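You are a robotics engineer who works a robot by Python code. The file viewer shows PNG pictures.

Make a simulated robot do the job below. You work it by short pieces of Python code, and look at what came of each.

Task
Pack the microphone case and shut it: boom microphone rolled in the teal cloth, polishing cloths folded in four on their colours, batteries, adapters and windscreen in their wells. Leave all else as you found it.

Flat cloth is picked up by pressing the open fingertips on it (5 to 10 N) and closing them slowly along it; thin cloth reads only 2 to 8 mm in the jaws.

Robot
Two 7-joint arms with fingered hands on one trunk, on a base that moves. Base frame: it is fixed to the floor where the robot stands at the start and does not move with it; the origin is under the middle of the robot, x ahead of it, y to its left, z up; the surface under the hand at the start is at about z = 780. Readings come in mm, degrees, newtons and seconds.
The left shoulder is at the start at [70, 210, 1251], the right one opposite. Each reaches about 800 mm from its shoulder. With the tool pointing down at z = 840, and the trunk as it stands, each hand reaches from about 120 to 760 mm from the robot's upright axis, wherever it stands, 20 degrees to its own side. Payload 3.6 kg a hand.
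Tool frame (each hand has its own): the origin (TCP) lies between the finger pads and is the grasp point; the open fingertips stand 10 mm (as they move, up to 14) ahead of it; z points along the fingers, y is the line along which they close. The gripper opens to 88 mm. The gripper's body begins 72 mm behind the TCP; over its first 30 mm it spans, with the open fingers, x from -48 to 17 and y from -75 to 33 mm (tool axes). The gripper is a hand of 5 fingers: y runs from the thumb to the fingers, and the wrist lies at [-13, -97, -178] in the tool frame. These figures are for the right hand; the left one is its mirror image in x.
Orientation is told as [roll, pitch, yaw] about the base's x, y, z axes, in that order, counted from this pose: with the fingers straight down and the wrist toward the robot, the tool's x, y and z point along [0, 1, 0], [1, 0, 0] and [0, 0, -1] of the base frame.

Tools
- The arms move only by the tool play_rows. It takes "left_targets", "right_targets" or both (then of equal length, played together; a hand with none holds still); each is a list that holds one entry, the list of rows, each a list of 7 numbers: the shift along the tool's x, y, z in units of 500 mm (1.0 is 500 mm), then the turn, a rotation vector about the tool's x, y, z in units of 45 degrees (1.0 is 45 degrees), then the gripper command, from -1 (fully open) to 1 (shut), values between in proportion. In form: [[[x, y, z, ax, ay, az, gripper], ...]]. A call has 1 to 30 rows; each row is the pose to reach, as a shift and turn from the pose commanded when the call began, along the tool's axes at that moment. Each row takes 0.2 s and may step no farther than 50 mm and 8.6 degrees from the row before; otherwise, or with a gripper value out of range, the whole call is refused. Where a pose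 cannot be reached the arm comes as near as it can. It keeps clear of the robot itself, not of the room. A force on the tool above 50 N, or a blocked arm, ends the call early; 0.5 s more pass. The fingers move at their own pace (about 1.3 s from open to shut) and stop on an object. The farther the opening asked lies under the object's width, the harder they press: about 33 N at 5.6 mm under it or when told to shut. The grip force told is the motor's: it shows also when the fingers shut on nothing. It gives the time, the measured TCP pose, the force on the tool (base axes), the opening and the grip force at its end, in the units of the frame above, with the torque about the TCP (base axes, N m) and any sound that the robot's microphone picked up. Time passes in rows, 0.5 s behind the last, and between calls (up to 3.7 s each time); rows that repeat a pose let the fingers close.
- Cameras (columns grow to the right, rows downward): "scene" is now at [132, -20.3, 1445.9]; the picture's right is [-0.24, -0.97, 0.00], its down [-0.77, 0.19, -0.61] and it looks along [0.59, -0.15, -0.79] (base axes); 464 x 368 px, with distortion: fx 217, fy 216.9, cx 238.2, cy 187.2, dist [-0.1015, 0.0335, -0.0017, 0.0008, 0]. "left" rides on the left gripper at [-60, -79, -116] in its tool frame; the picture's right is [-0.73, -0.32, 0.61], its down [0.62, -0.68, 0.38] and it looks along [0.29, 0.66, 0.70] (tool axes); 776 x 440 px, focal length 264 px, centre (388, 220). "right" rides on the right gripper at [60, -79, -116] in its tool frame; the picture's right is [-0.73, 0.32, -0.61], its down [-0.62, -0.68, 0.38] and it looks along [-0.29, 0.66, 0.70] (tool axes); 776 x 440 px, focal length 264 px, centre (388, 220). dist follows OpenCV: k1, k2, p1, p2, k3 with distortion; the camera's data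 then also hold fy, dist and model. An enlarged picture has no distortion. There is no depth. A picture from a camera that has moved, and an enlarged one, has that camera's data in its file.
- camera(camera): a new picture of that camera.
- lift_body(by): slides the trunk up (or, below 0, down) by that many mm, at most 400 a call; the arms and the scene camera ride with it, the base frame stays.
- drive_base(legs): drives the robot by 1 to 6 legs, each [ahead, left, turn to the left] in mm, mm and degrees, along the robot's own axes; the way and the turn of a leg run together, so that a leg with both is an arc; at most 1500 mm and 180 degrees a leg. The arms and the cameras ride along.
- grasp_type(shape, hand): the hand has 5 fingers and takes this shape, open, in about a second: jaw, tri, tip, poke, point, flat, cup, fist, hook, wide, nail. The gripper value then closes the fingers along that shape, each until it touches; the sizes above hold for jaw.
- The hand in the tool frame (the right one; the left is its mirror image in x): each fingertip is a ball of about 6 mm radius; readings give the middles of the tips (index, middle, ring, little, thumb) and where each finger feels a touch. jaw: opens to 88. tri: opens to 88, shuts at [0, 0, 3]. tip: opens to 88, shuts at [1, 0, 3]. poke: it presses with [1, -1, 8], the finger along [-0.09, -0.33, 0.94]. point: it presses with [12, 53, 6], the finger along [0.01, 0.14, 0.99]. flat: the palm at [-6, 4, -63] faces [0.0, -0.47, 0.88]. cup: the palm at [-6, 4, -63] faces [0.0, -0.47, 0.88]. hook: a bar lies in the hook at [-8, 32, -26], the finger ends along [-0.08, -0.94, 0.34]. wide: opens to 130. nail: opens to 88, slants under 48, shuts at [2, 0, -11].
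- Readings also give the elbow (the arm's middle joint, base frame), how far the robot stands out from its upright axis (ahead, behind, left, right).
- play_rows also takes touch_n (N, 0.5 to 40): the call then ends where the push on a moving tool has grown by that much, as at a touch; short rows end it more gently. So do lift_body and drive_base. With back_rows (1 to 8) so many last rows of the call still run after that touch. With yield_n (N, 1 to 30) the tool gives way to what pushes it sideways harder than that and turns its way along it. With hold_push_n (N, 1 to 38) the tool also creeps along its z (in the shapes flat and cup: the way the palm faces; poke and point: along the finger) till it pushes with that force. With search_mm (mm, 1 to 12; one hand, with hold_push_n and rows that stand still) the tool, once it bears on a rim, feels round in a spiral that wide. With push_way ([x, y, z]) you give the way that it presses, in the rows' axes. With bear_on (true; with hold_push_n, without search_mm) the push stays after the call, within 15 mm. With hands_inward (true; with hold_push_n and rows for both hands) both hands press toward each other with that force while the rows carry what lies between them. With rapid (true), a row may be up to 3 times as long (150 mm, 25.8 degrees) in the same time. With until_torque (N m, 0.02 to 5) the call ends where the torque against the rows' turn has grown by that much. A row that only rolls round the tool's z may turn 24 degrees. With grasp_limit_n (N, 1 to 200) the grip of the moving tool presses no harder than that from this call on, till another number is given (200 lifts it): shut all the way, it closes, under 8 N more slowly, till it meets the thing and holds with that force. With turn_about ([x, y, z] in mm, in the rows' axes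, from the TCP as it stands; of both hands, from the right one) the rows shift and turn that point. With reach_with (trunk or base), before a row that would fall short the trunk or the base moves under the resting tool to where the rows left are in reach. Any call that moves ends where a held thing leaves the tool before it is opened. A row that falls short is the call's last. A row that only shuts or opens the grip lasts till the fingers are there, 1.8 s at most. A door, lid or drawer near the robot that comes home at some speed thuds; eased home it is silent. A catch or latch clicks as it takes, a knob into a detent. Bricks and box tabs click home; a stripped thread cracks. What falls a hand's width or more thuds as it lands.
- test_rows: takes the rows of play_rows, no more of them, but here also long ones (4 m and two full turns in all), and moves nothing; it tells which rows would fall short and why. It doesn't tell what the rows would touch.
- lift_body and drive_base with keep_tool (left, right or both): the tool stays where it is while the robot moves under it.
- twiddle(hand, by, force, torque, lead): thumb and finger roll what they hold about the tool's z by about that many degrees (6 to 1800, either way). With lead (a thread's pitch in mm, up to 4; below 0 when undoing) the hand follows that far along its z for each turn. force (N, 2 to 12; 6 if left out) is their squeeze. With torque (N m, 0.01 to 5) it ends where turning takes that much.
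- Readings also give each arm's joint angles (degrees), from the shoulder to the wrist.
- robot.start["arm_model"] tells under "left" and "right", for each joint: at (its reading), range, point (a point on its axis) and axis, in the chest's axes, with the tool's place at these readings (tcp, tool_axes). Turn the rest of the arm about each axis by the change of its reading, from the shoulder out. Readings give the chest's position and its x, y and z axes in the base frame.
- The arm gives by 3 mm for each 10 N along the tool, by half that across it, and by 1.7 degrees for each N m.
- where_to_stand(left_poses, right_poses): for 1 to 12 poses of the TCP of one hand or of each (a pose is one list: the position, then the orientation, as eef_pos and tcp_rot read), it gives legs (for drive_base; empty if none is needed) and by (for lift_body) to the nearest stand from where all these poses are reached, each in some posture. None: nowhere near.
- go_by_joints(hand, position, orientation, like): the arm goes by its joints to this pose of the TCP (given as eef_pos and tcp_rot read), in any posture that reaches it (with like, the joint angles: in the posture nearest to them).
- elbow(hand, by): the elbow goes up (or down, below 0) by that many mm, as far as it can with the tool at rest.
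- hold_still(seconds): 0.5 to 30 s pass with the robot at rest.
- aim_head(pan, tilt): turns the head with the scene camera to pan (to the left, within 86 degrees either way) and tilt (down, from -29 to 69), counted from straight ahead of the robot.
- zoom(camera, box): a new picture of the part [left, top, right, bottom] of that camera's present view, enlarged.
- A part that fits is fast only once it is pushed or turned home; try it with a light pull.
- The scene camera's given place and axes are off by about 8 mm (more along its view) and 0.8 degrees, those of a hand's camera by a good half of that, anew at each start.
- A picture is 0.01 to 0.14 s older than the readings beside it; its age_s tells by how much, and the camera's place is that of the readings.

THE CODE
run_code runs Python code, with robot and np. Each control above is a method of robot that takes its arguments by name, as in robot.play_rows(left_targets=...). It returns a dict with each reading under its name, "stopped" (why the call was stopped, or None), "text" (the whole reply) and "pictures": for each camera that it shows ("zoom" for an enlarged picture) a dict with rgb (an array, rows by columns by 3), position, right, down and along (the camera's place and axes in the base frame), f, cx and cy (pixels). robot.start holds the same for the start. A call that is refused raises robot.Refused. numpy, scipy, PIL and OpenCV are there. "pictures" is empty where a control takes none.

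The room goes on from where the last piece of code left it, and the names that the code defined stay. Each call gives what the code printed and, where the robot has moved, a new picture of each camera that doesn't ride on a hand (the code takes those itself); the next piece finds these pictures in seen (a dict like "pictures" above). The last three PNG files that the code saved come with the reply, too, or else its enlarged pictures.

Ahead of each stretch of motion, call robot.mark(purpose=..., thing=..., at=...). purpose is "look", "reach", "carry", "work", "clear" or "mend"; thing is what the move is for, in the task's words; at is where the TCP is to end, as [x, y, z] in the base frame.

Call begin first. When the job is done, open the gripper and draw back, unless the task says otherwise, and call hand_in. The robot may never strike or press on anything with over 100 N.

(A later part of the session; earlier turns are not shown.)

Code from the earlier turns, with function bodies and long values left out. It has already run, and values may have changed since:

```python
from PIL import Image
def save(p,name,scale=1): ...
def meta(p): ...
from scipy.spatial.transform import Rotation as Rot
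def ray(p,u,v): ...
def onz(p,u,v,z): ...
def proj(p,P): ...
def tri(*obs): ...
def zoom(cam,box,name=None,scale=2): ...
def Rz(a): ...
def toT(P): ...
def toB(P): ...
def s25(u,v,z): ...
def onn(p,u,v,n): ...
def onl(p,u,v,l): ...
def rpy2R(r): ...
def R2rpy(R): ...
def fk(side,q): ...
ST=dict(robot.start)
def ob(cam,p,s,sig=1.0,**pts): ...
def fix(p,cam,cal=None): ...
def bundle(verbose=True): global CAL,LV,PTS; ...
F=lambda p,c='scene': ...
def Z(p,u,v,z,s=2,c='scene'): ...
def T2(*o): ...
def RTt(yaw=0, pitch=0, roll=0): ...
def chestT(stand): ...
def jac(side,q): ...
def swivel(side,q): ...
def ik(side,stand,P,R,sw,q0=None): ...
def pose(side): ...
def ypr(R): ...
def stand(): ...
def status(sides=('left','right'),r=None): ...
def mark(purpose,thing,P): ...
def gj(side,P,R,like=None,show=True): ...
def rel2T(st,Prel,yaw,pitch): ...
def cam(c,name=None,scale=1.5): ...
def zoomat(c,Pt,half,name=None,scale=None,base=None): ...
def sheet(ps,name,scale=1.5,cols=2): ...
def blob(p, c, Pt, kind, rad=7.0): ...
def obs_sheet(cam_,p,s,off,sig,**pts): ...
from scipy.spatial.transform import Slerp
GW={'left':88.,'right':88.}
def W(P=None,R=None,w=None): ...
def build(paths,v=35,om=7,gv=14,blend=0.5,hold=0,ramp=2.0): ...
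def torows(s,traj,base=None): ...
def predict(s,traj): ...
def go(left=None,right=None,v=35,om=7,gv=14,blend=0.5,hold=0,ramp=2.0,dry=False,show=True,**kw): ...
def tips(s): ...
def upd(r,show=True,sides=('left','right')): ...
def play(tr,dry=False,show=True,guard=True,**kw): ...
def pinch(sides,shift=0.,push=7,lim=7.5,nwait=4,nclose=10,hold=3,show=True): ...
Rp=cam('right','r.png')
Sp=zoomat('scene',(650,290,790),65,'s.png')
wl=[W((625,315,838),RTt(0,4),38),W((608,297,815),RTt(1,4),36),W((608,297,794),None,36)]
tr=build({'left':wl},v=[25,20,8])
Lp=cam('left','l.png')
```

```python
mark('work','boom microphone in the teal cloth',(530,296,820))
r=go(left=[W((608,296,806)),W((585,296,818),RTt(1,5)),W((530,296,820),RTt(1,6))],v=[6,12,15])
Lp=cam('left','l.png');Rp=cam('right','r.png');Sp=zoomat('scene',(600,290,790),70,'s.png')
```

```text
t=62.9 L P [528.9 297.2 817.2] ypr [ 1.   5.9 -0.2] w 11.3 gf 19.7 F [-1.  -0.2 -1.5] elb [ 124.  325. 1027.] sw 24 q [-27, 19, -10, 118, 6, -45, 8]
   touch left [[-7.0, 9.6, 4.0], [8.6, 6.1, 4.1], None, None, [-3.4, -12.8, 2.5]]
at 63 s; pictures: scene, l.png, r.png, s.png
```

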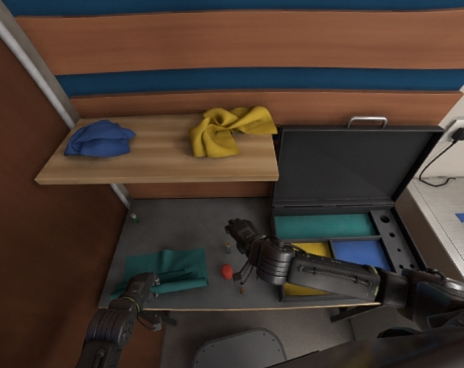

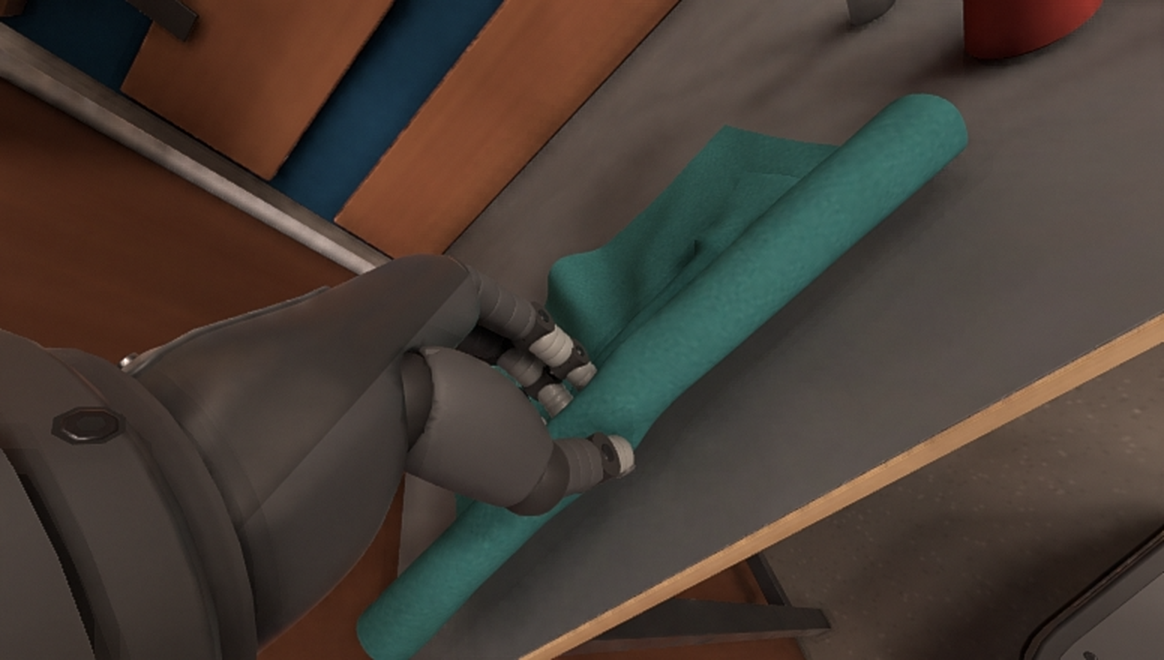

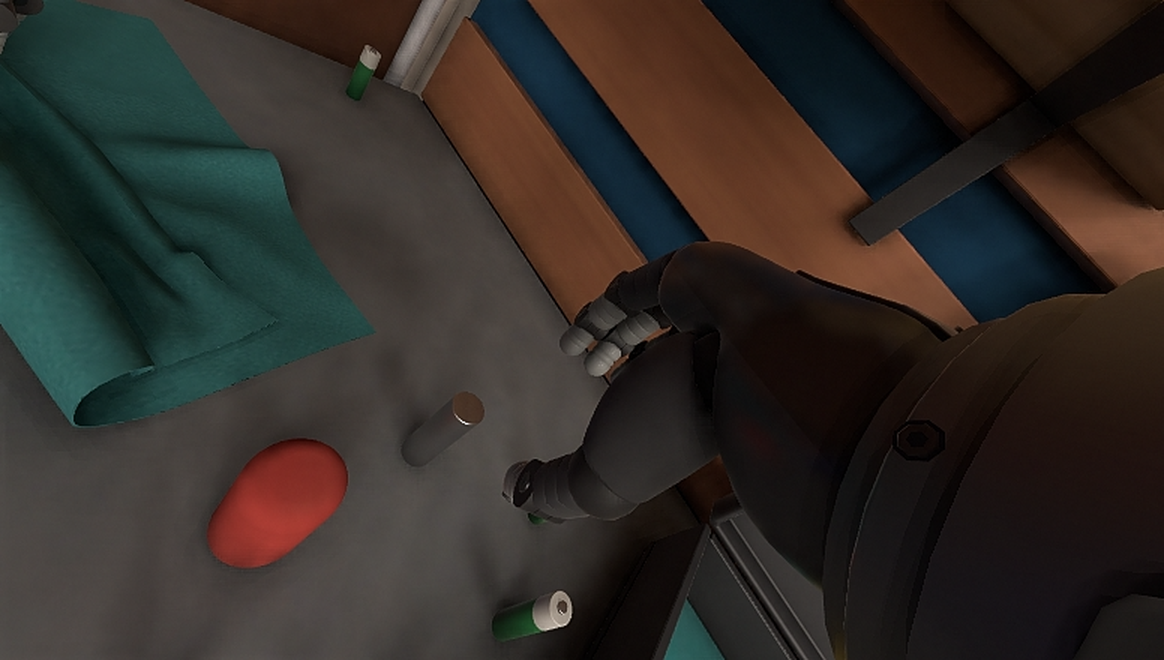

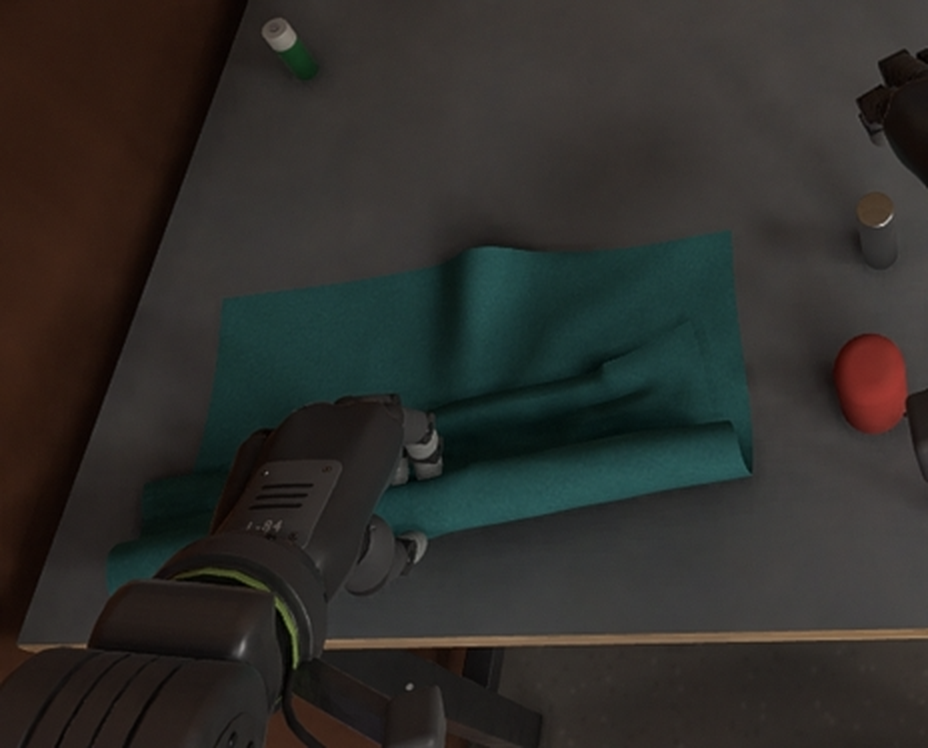

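```python
mark('work','boom microphone in the teal cloth',(568,296,812))
wl=[W((534,296,830),RTt(-3,0)),W((552,296,826),RTt(-4,-10)),W((568,296,813),RTt(-4,-17))]
go(left=wl,v=8,om=4,dry=True)
r=go(left=wl,v=8,om=4)
Lp=cam('left','l.png');zr=zoom('right',[0,30,300,320],'a.png',1.5);Sp=zoomat('scene',(600,290,790),70,'s.png')
```

```text
9 rows; reach ok
  left elbow l range 330.0 353.0 end elb [ 238.  350. 1006.] sw 24.0 maxerr 0.0 q [ -4.  19. -18. 107.  15. -77.   5.]
 t=65.1 L P [566.2 296.6 813.8] ypr [ -4.3 -16.5  -0.3] w 11.2 gf 19.8 F [-0.3  0.1 -1.3] elb [ 234.  349. 1004.] sw 24 q [-4, 19, -18, 107, 15, -76, 5]
   touch left [[-5.9, 9.2, 4.2], [8.3, 6.8, 3.8], None, None, [-2.7, -11.0, 4.0]]
at 65 s; pictures: scene, l.png, a.png, s.png
```

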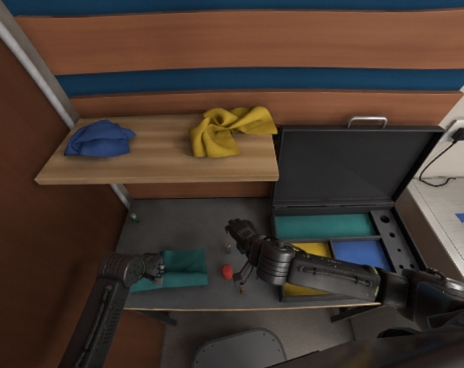

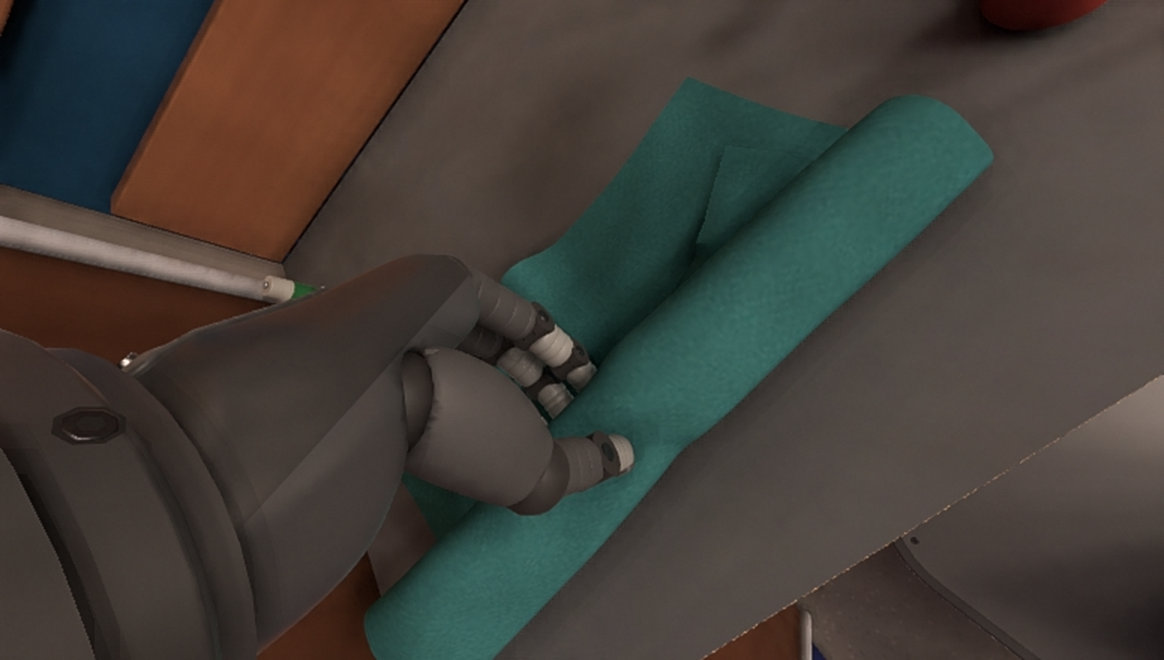

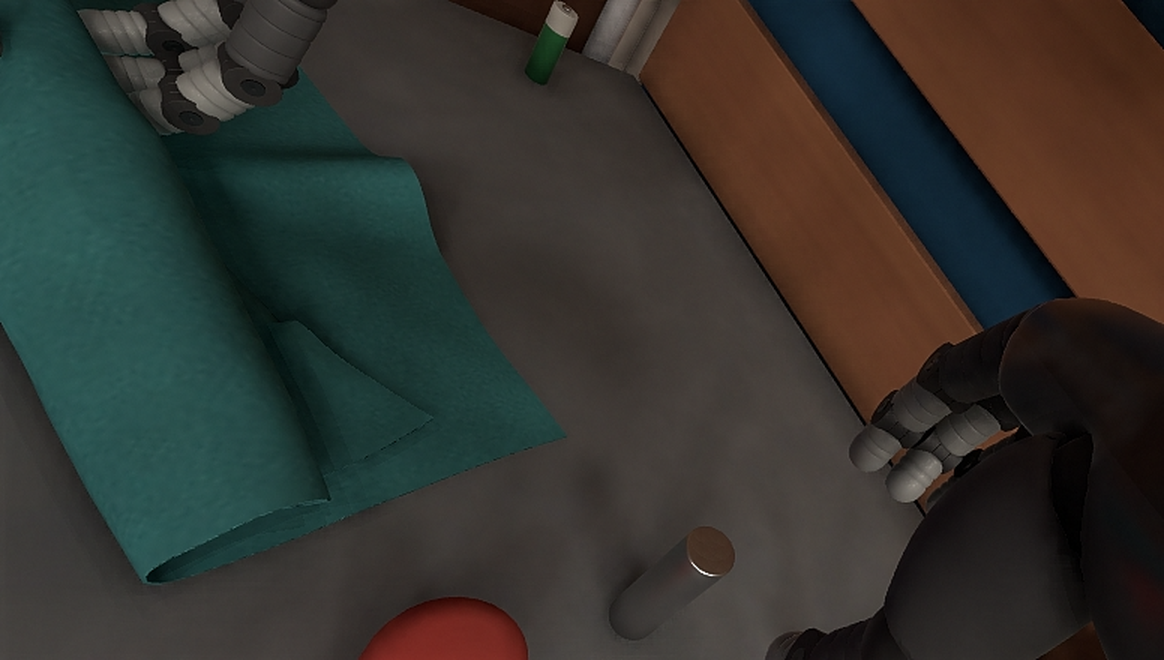

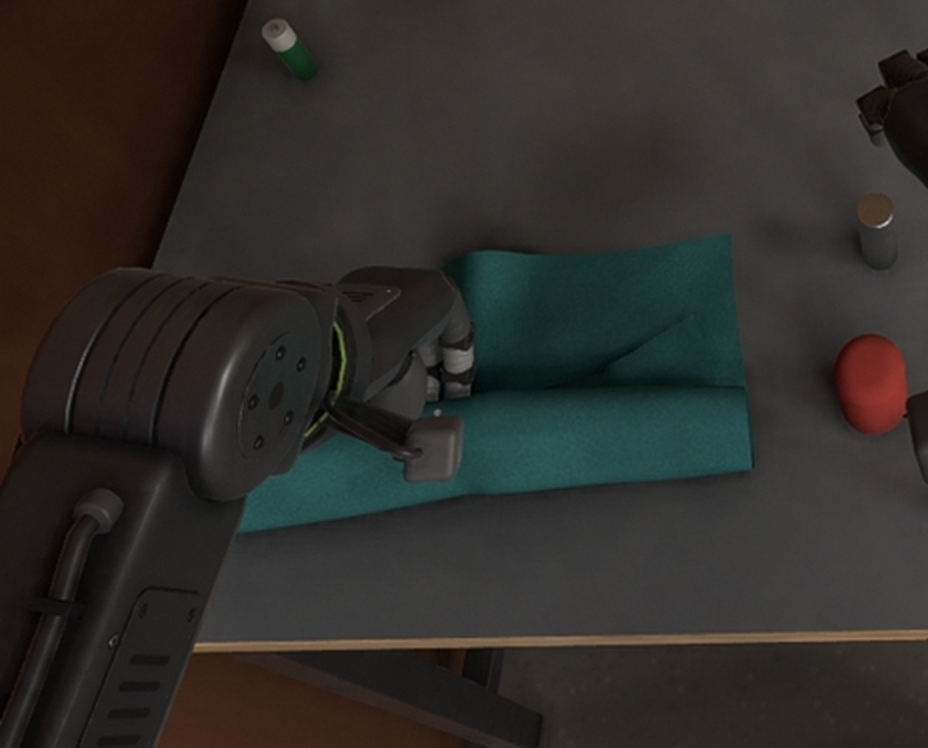

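```python
mark('work','boom microphone in the teal cloth',(563,296,797))
wl=[W((565,296,806),RTt(-4.5,-20)),W((562,296,794),RTt(-4.5,-21))]
r=go(left=wl,v=4,om=3,ramp=1,touch_n=4)
Lp=cam('left','l.png');zr=zoom('right',[0,200,130,300],'a.png',1.5);Sp=zoomat('scene',(600,290,790),70,'s.png')
```

```text
STOPPED: stopped in row 7 (left hand): the force on the tool changed by as much as was asked; the commanded pose now lies on the row's line, as far along as the tool got
 t=67.1 L P [564.5 295.4 798.1] ypr [ -4.1 -20.8   0.4] w 10.7 gf 20.0 F [ 0.4 -0.4  1.1] elb [ 246.  348. 1004.] sw 24 q [-2, 18, -19, 103, 15, -78, 5]
   touch left [[-6.0, 9.6, 4.6], [7.2, 7.1, 4.1], None, None, [-2.6, -11.5, 4.3]]
at 68 s; pictures: scene, l.png, a.png, s.png
```

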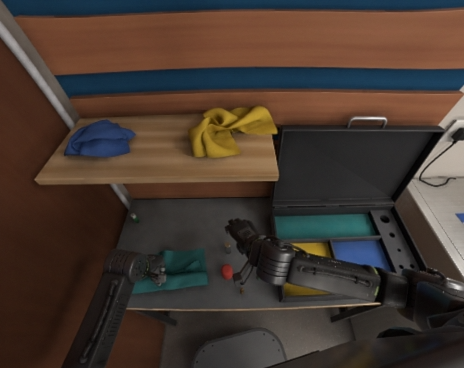

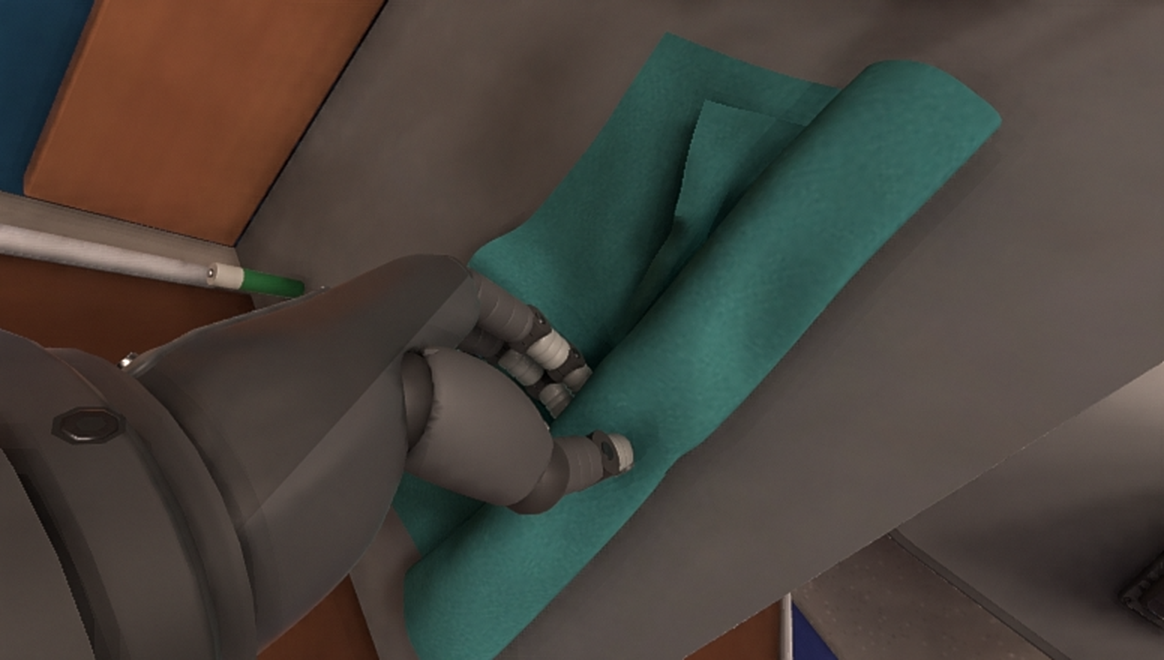

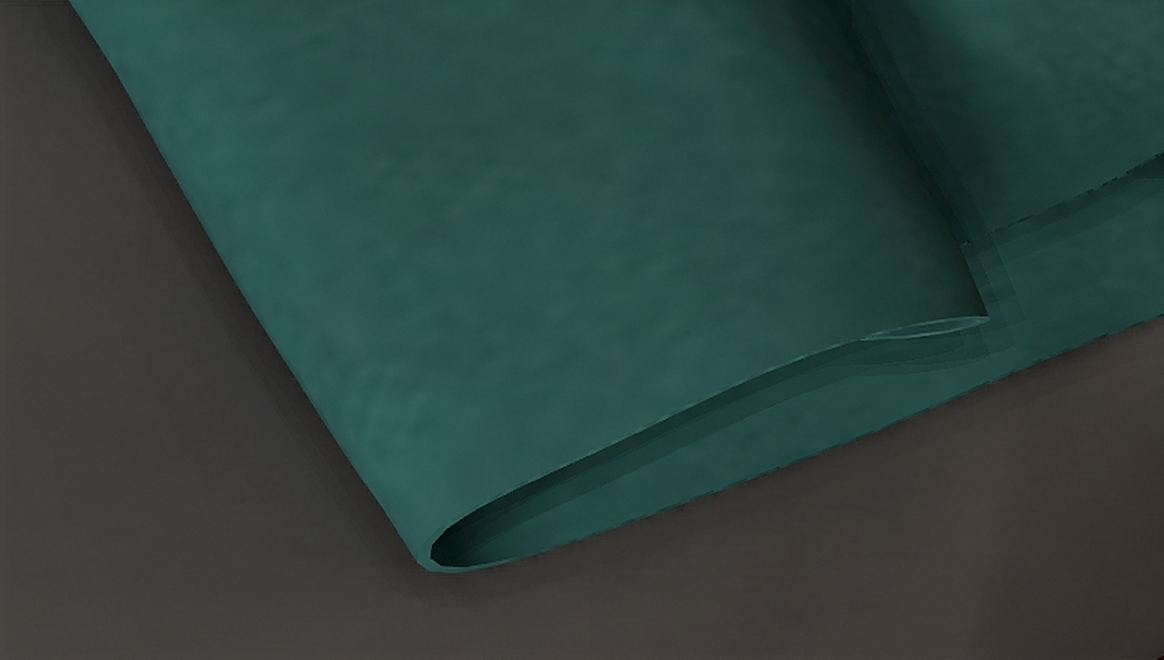

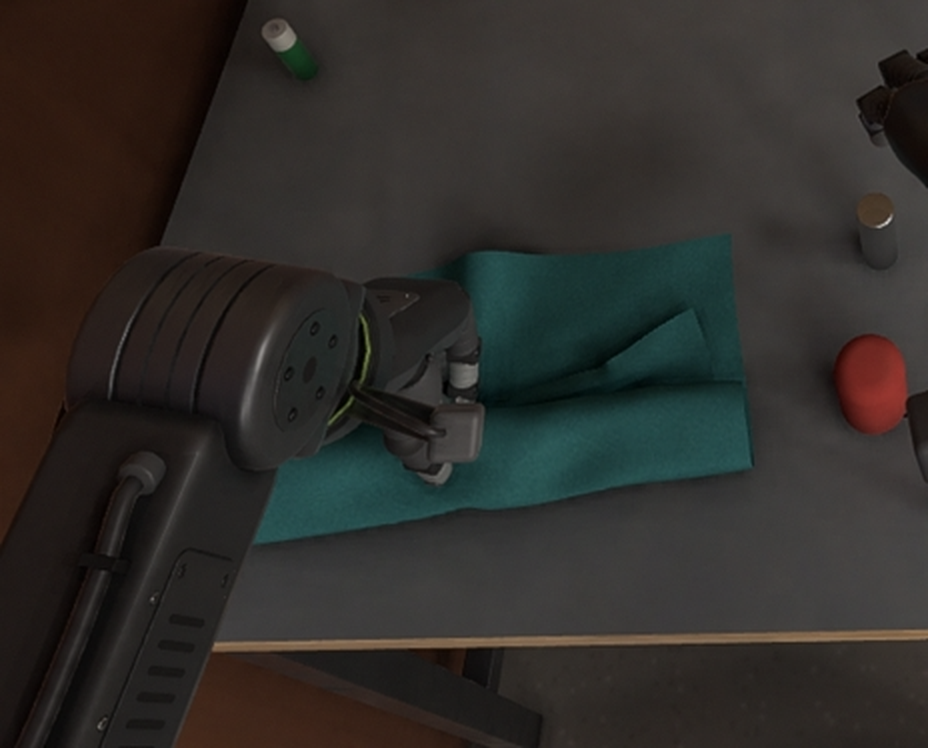

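```python
mark('clear','boom microphone in the teal cloth',(520,300,850))
wl=[W((564.5,295.4,802),RTt(-4,-19),32),W((566,296,822),RTt(-2,-10),38),W((520,300,850),RTt(6,15),60)]
go(left=wl,v=[4,10,25],gv=11,dry=True)
r=go(left=wl,v=[4,10,25],gv=11)
mark('reach','boom microphone in the teal cloth',(500,290,770))
upd(robot.grasp_type(shape='flat',hand='left'),sides=('left',))
print(ST['left_fingertips'])
Lp=cam('left','l.png');Rp=cam('right','r.png');Sp=zoomat('scene',(560,290,790),85,'s.png')
```

```text
11 rows; reach ok
  left elbow l range 308.0 350.0 end elb [  90.  308. 1041.] sw 22.0 maxerr 0.0 q [-35.  16.  -8. 125.  -3. -36.  15.]
 t=70.4 L P [521.  300.2 851.4] ypr [ 5.8 14.6  0.1] w 58.2 gf 0.2 F [-0.1 -0.1 -0.7] elb [  90.  309. 1042.] sw 22 q [-35, 16, -8, 124, -2, -37, 14]
 t=71.3 L P [521.2 300.3 851.3] ypr [ 5.8 14.6  0.1] w 80.7 gf 0.0 F [-0.1  0.5  0.3] elb [  90.  309. 1042.] sw 21 q [-35, 16, -8, 124, -2, -37, 14]
[[-10.2, 79.3, -18.2], [9.0, 84.1, -11.3], [26.7, 77.1, -15.0], [45.0, 60.6, -27.8], [-39.0, 44.4, -37.9]]
at 71 s; pictures: scene, l.png, r.png, s.png
```

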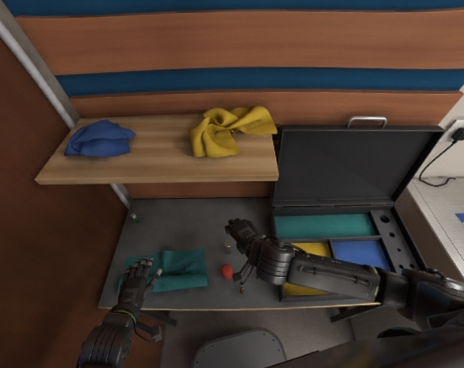

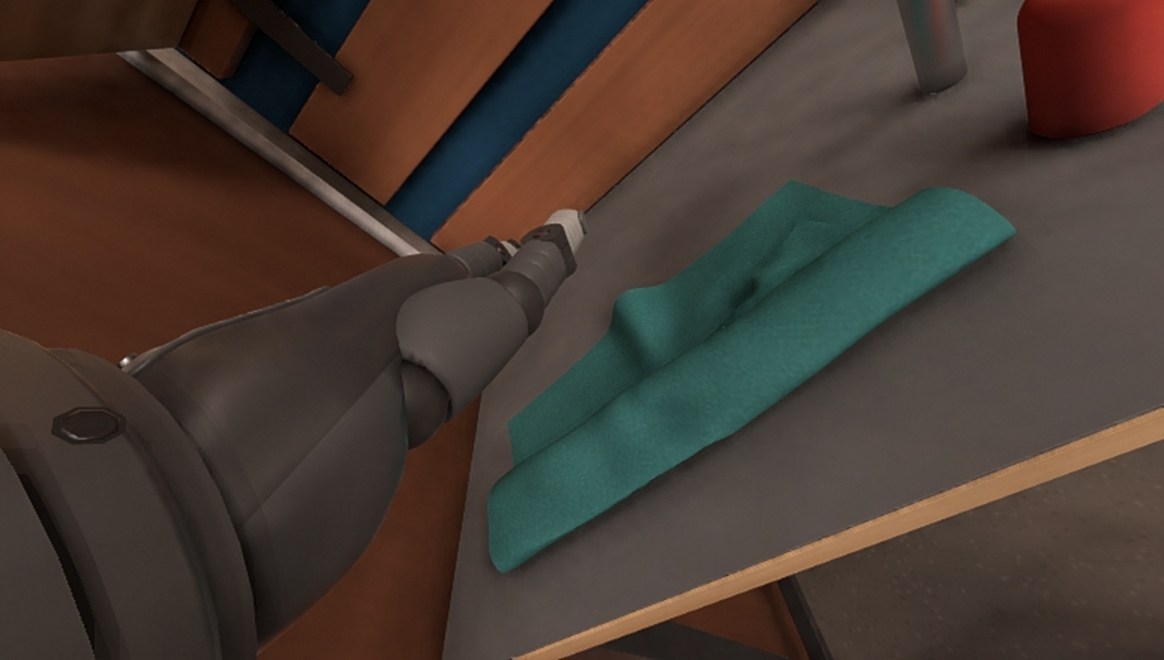

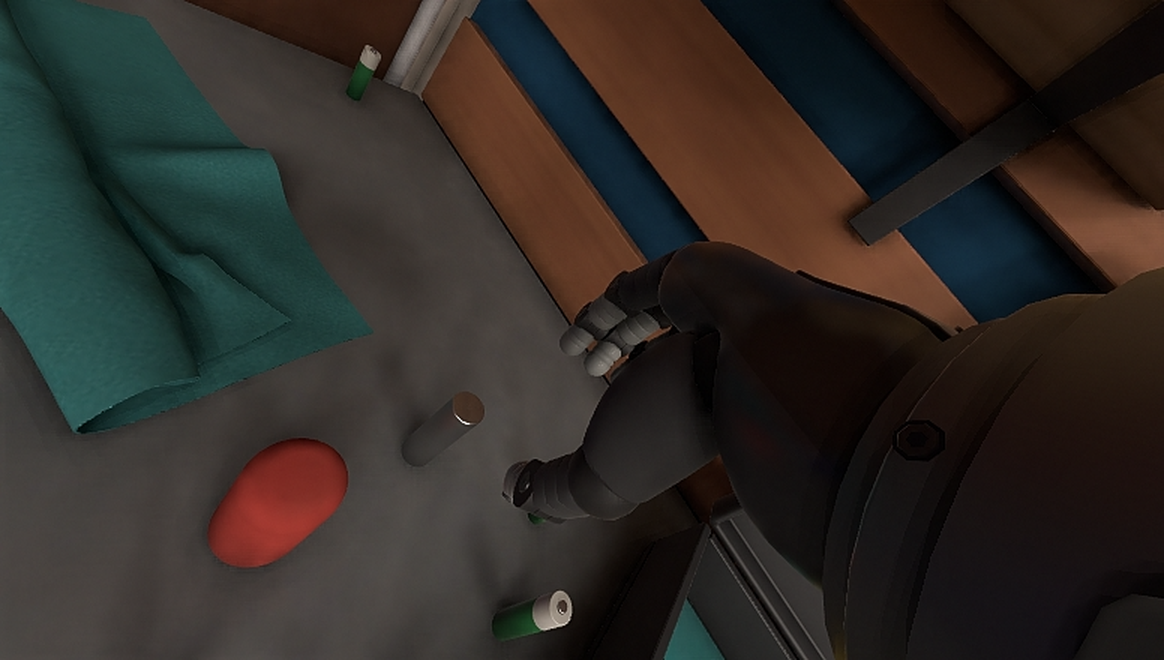

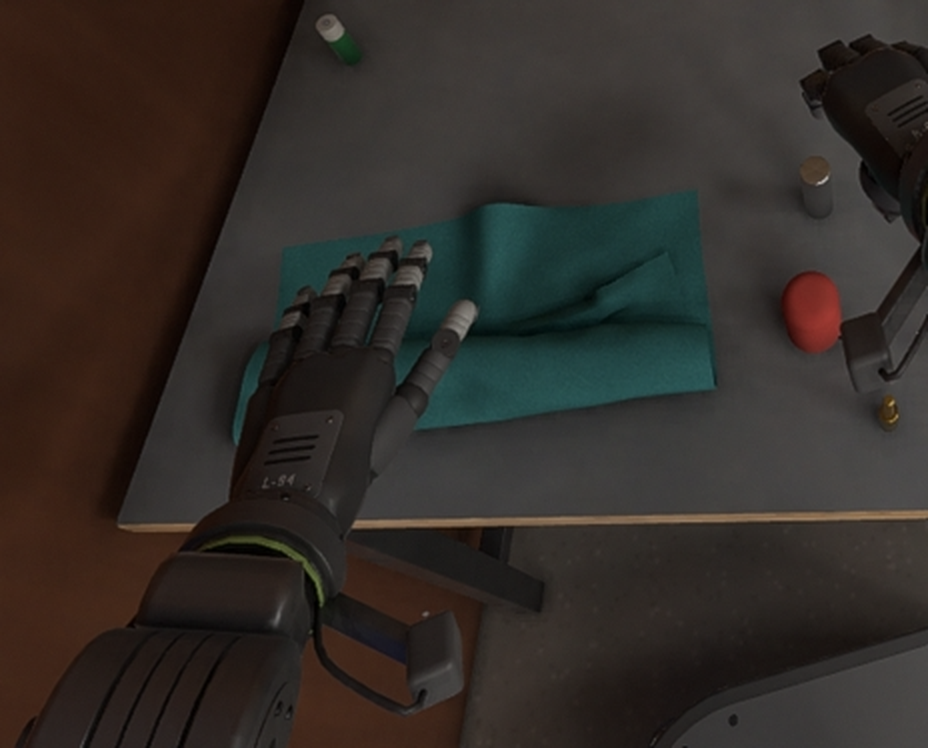

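```python
GW['left']=88
RF=RTt(6,27)
mark('reach','boom microphone in the teal cloth',(505,286,768))
wl=[W((506,287,800),RF,88),W((505,286,769),RF)]
go(left=wl,v=[20,10],dry=True)
go(left=wl,v=[20,10])
def stroke(s,dist,step=5,drop=0.12,push=4,nwait=4,yaw=6):
    P,R=pose(s);d=np.array([np.cos(np.radians(yaw)),np.sin(np.radians(yaw)),-drop]);n=int(round(dist/step))
    return play({s:[(P,R,GW[s])]*nwait+[(P+d*dist*k/n,R,GW[s]) for k in range(1,n+1)]},hold_push_n=push)
mark('work','boom microphone in the teal cloth',(555,291,755))
r=stroke('left',50)
print(tips('left').round(1))
Lp=cam('left','l.png');Rp=cam('right','r.png');Sp=zoomat('scene',(580,290,790),75,'s.png')
```

```text
8 rows; reach ok
  left elbow l range 254.0 303.0 end elb [  88.  254. 1037.] sw 9.0 maxerr 0.0 q [-37.   6.  -5. 101. -11.  -0.  13.]
 t=73.3 L P [504.9 284.4 768.5] ypr [ 5.7 27.2 -0.1] w 0.0 gf 0.0 F [-0.9  0.   0.1] elb [  90.  253. 1039.] sw 10 q [-36, 7, -5, 101, -10, 1, 13]
 t=76.8 L P [552.9 289.5 750.5] ypr [ 6.1 27.5 -0.6] w 0.0 gf 0.1 F [-2.5  0.5  8.4] elb [ 134.  263. 1013.] sw 8 q [-27, 6, -7, 92, -10, 0, 13]
   touch left [None, None, None, None, [-25.2, 25.4, -47.8]]
[[615.6 286.4 805.9]
 [623.  306.4 805.3]
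 [613.2 324.6 806. ]
 [590.8 339.7 807. ]
 [580.5 257.9 808.5]]
at 77 s; pictures: scene, l.png, r.png, s.png
```

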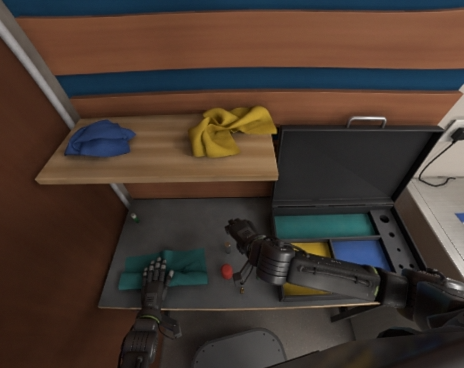

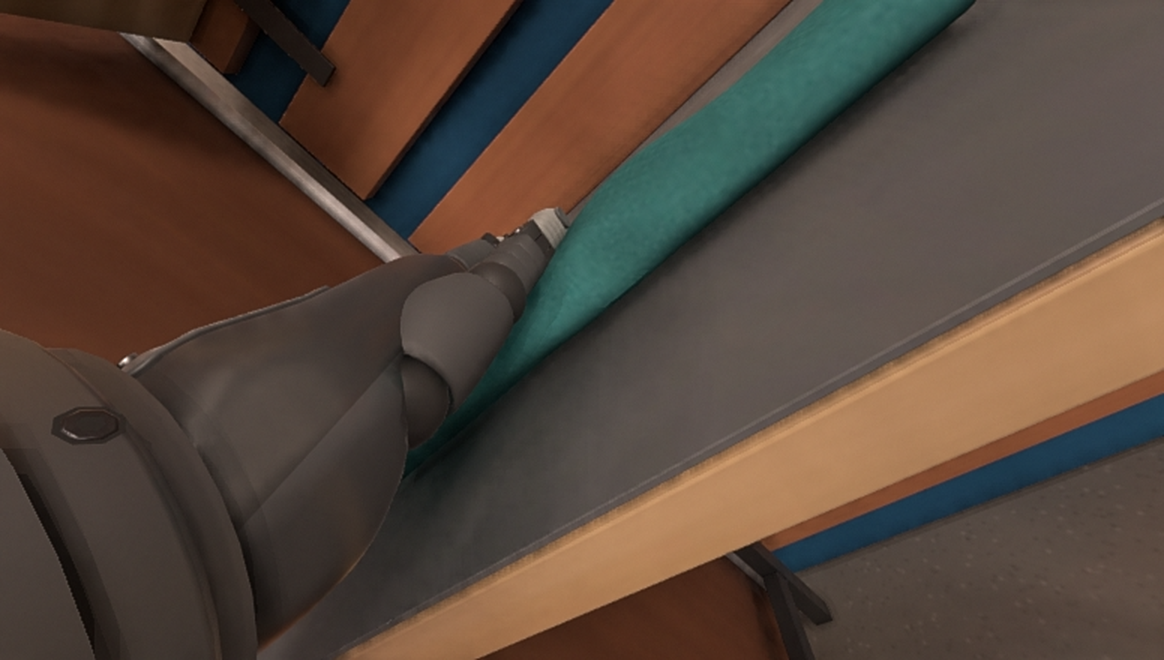

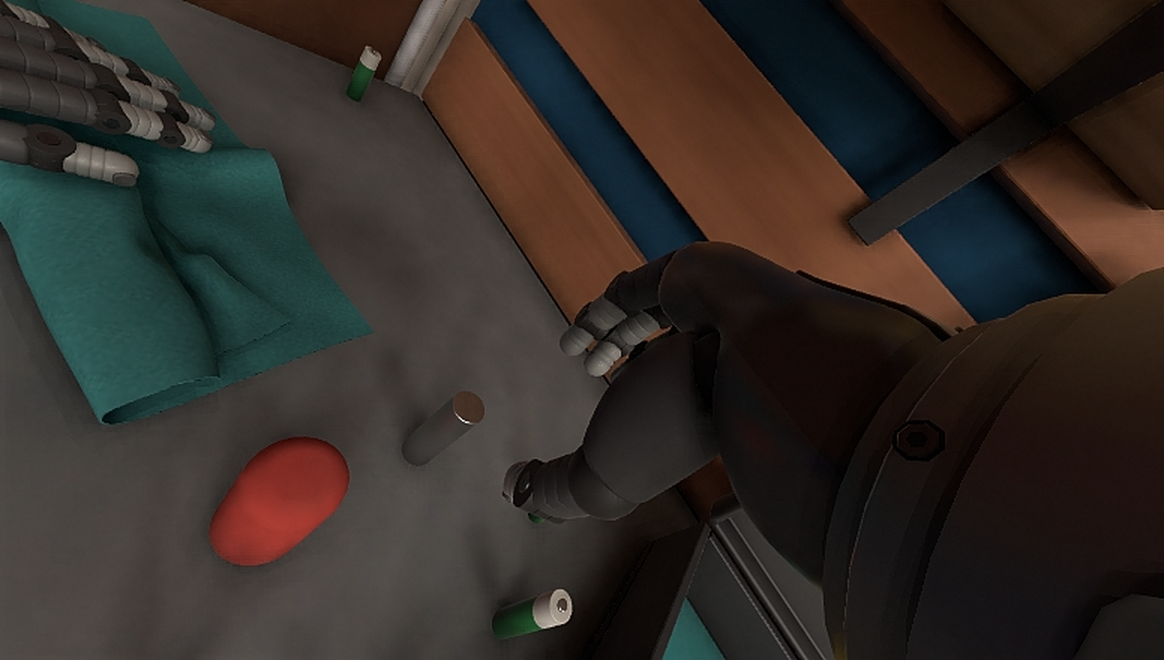

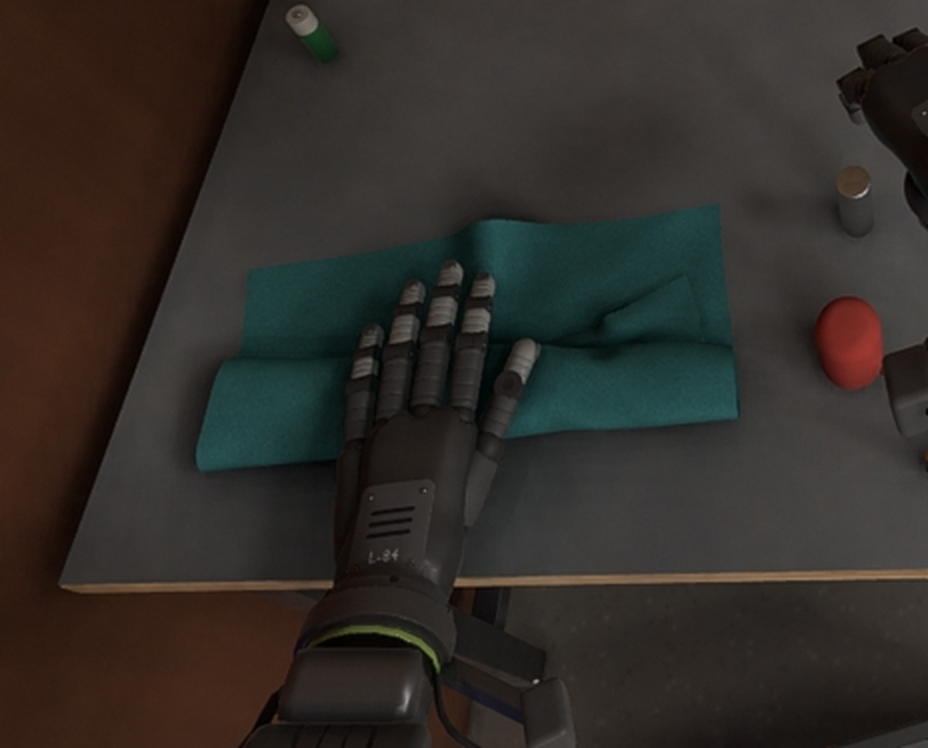

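```python
print(ST['left_fingertips'],ST['left_torque'],ST['left_wrist_force'], toT(ST['left_torque'])*1000)
def enh(p,name,scale,gain=2.0,gamma=1.0):
    a=np.clip((p['rgb'].astype(float)/255*gain),0,1)**gamma
    Image.fromarray((a*255).astype(np.uint8)).resize((int(a.shape[1]*scale),int(a.shape[0]*scale)),Image.LANCZOS).save(name)
print('back',[Z(Sp,u,v,787).round() for u,v in[(200,469),(330,459),(510,437),(620,424),(738,417)]])
print('front',[Z(Sp,u,v,792).round() for u,v in[(222,361),(345,357),(545,345),(620,347),(733,346)]])
zs=zoomat('scene',(570,290,790),55);enh(zs,'s.png',2.5,2.2)
zr=zoom('right',[0,60,260,300]);enh(zr,'r.png',1.5,2)
zl=zoom('left',[250,0,680,330]);enh(zl,'l.png',1.5,1.6)
```

```text
[[-10.0, 80.6, -20.4], [9.1, 88.8, -15.7], [28.2, 82.2, -20.1], [45.5, 64.3, -30.7], [-34.8, 48.2, -39.9]] [-0.25, -0.07, -0.06] [-2.2, 1.3, 8.4] [-214.4 -146.5  -60. ]
back [array([525., 427., 787.]), array([529., 361., 787.]), array([538., 269., 787.]), array([543., 213., 787.]), array([546., 151., 787.])]
front [array([577., 431., 792.]), array([578., 365., 792.]), array([583., 258., 792.]), array([581., 217., 792.]), array([581., 156., 792.])]
at 77 s; pictures: s.png, r.png, l.png
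```

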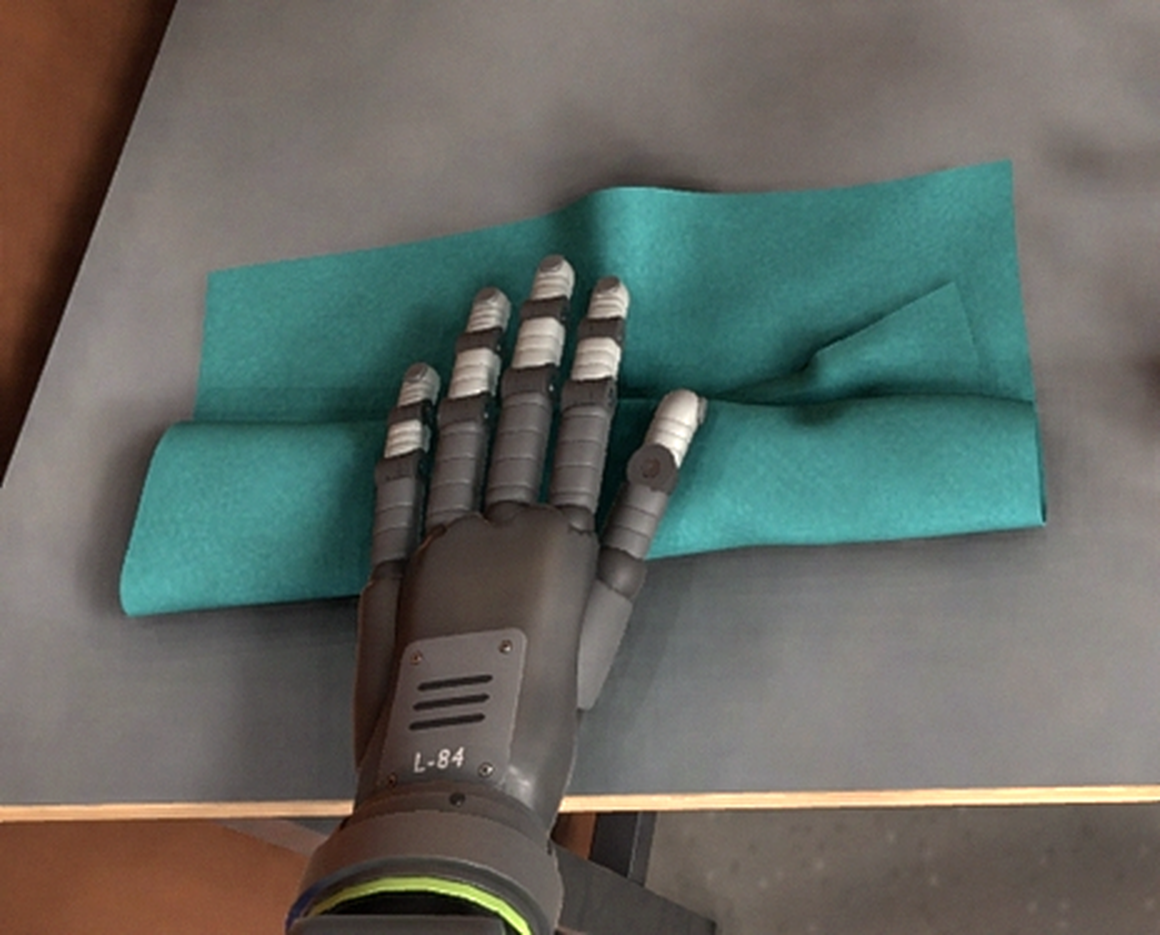

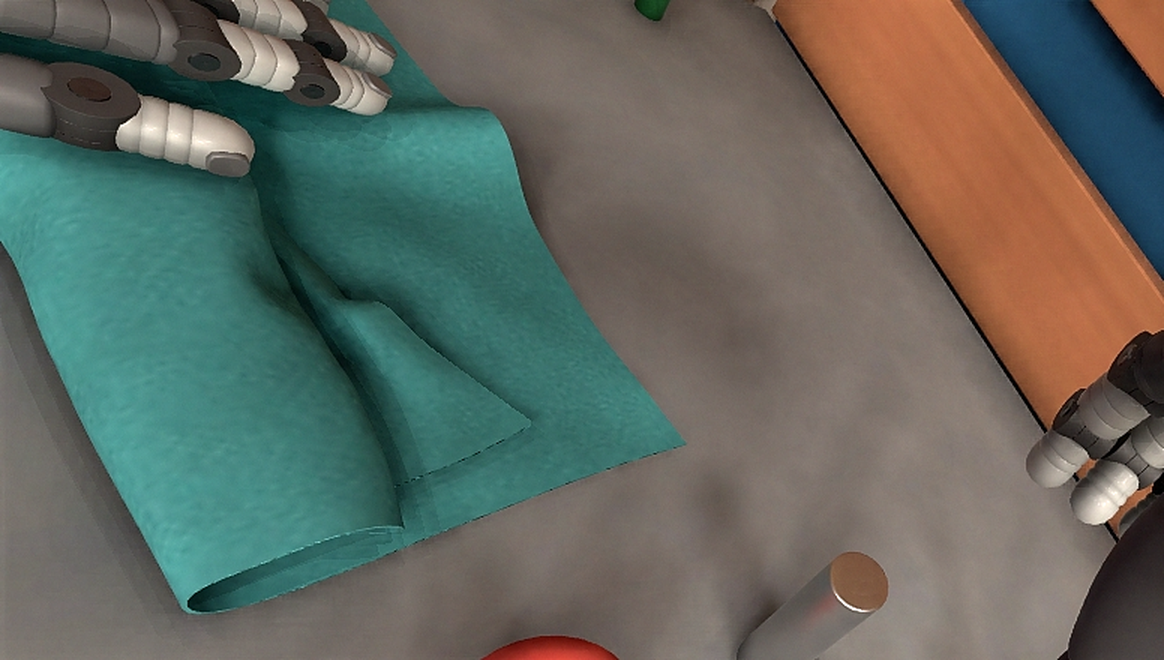

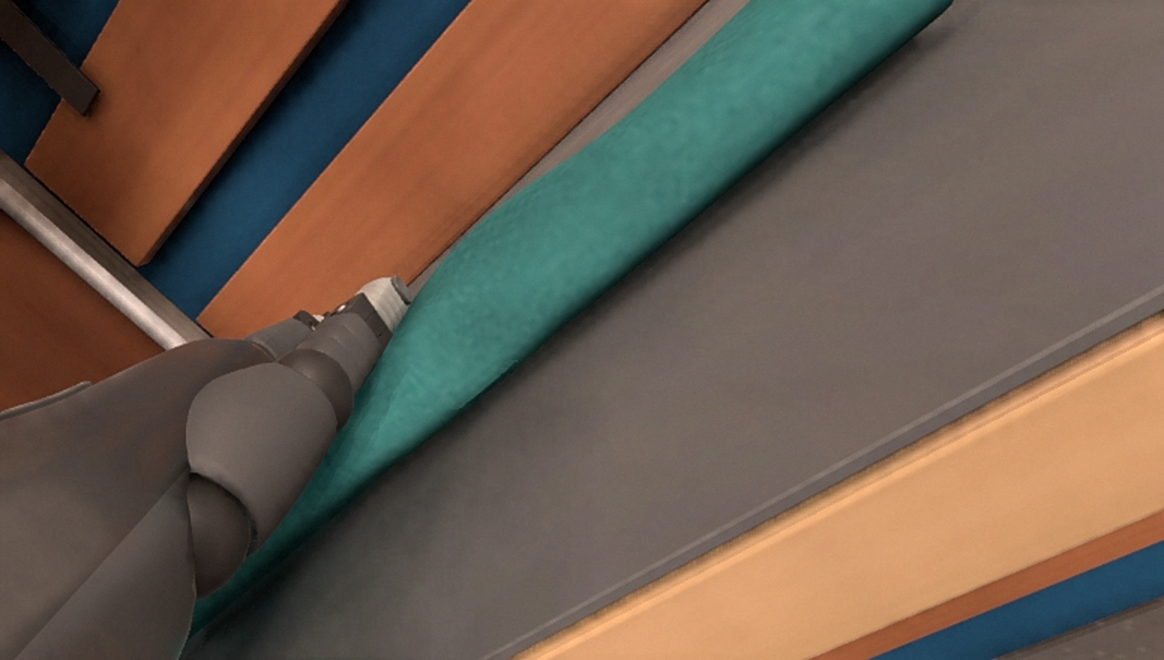

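```python
def contact(s,zc=803):
    P,R=pose(s);Fv=toT(ST[s+'_wrist_force']);T=toT(ST[s+'_torque'])*1000;rz=zc-P[2]
    return np.array([P[0]+(rz*Fv[0]-T[1])/Fv[2],P[1]+(T[0]+rz*Fv[1])/Fv[2]]).round(1)
def stroke(s,dist,step=5,drop=0.0,push=5,nwait=0,yaw=6,R1=None):
    P,R=pose(s);d=np.array([np.cos(np.radians(yaw)),np.sin(np.radians(yaw)),-drop]);n=int(round(abs(dist)/step))
    sl=Slerp([0,1],Rot.from_matrix([R,R if R1 is None else R1]))
    r=play({s:[(P,R,GW[s])]*nwait+[(P+d*dist*k/n,sl(min(1,k/4)).as_matrix(),GW[s]) for k in range(1,n+1)]},hold_push_n=push)
    print('  contact at',contact(s)); return r
mark('mend','boom microphone in the teal cloth',(508,285,752))
r=stroke('left',-45,push=6,nwait=1,R1=RTt(6,27,-2))
zs=zoomat('scene',(560,290,790),60);enh(zs,'s.png',2.,2.2)
zr=zoom('right',[0,60,260,330]);enh(zr,'r.png',1.5,2)
zl=cam('left');enh(zl,'l.png',1.5,1.4)
```

```text
t=79.5 L P [508.6 285.9 751. ] ypr [ 5.8 26.9 -1.3] w 0.0 gf 0.0 F [ 1.  -0.2  4.3] elb [ 100.  262. 1030.] sw 13 q [-34, 8, -6, 96, -9, 3, 13]
   touch left [None, None, None, [45.6, 61.1, -26.9], None]
  contact at [553.8 317. ]
at 80 s; pictures: scene, s.png, r.png, l.png
```

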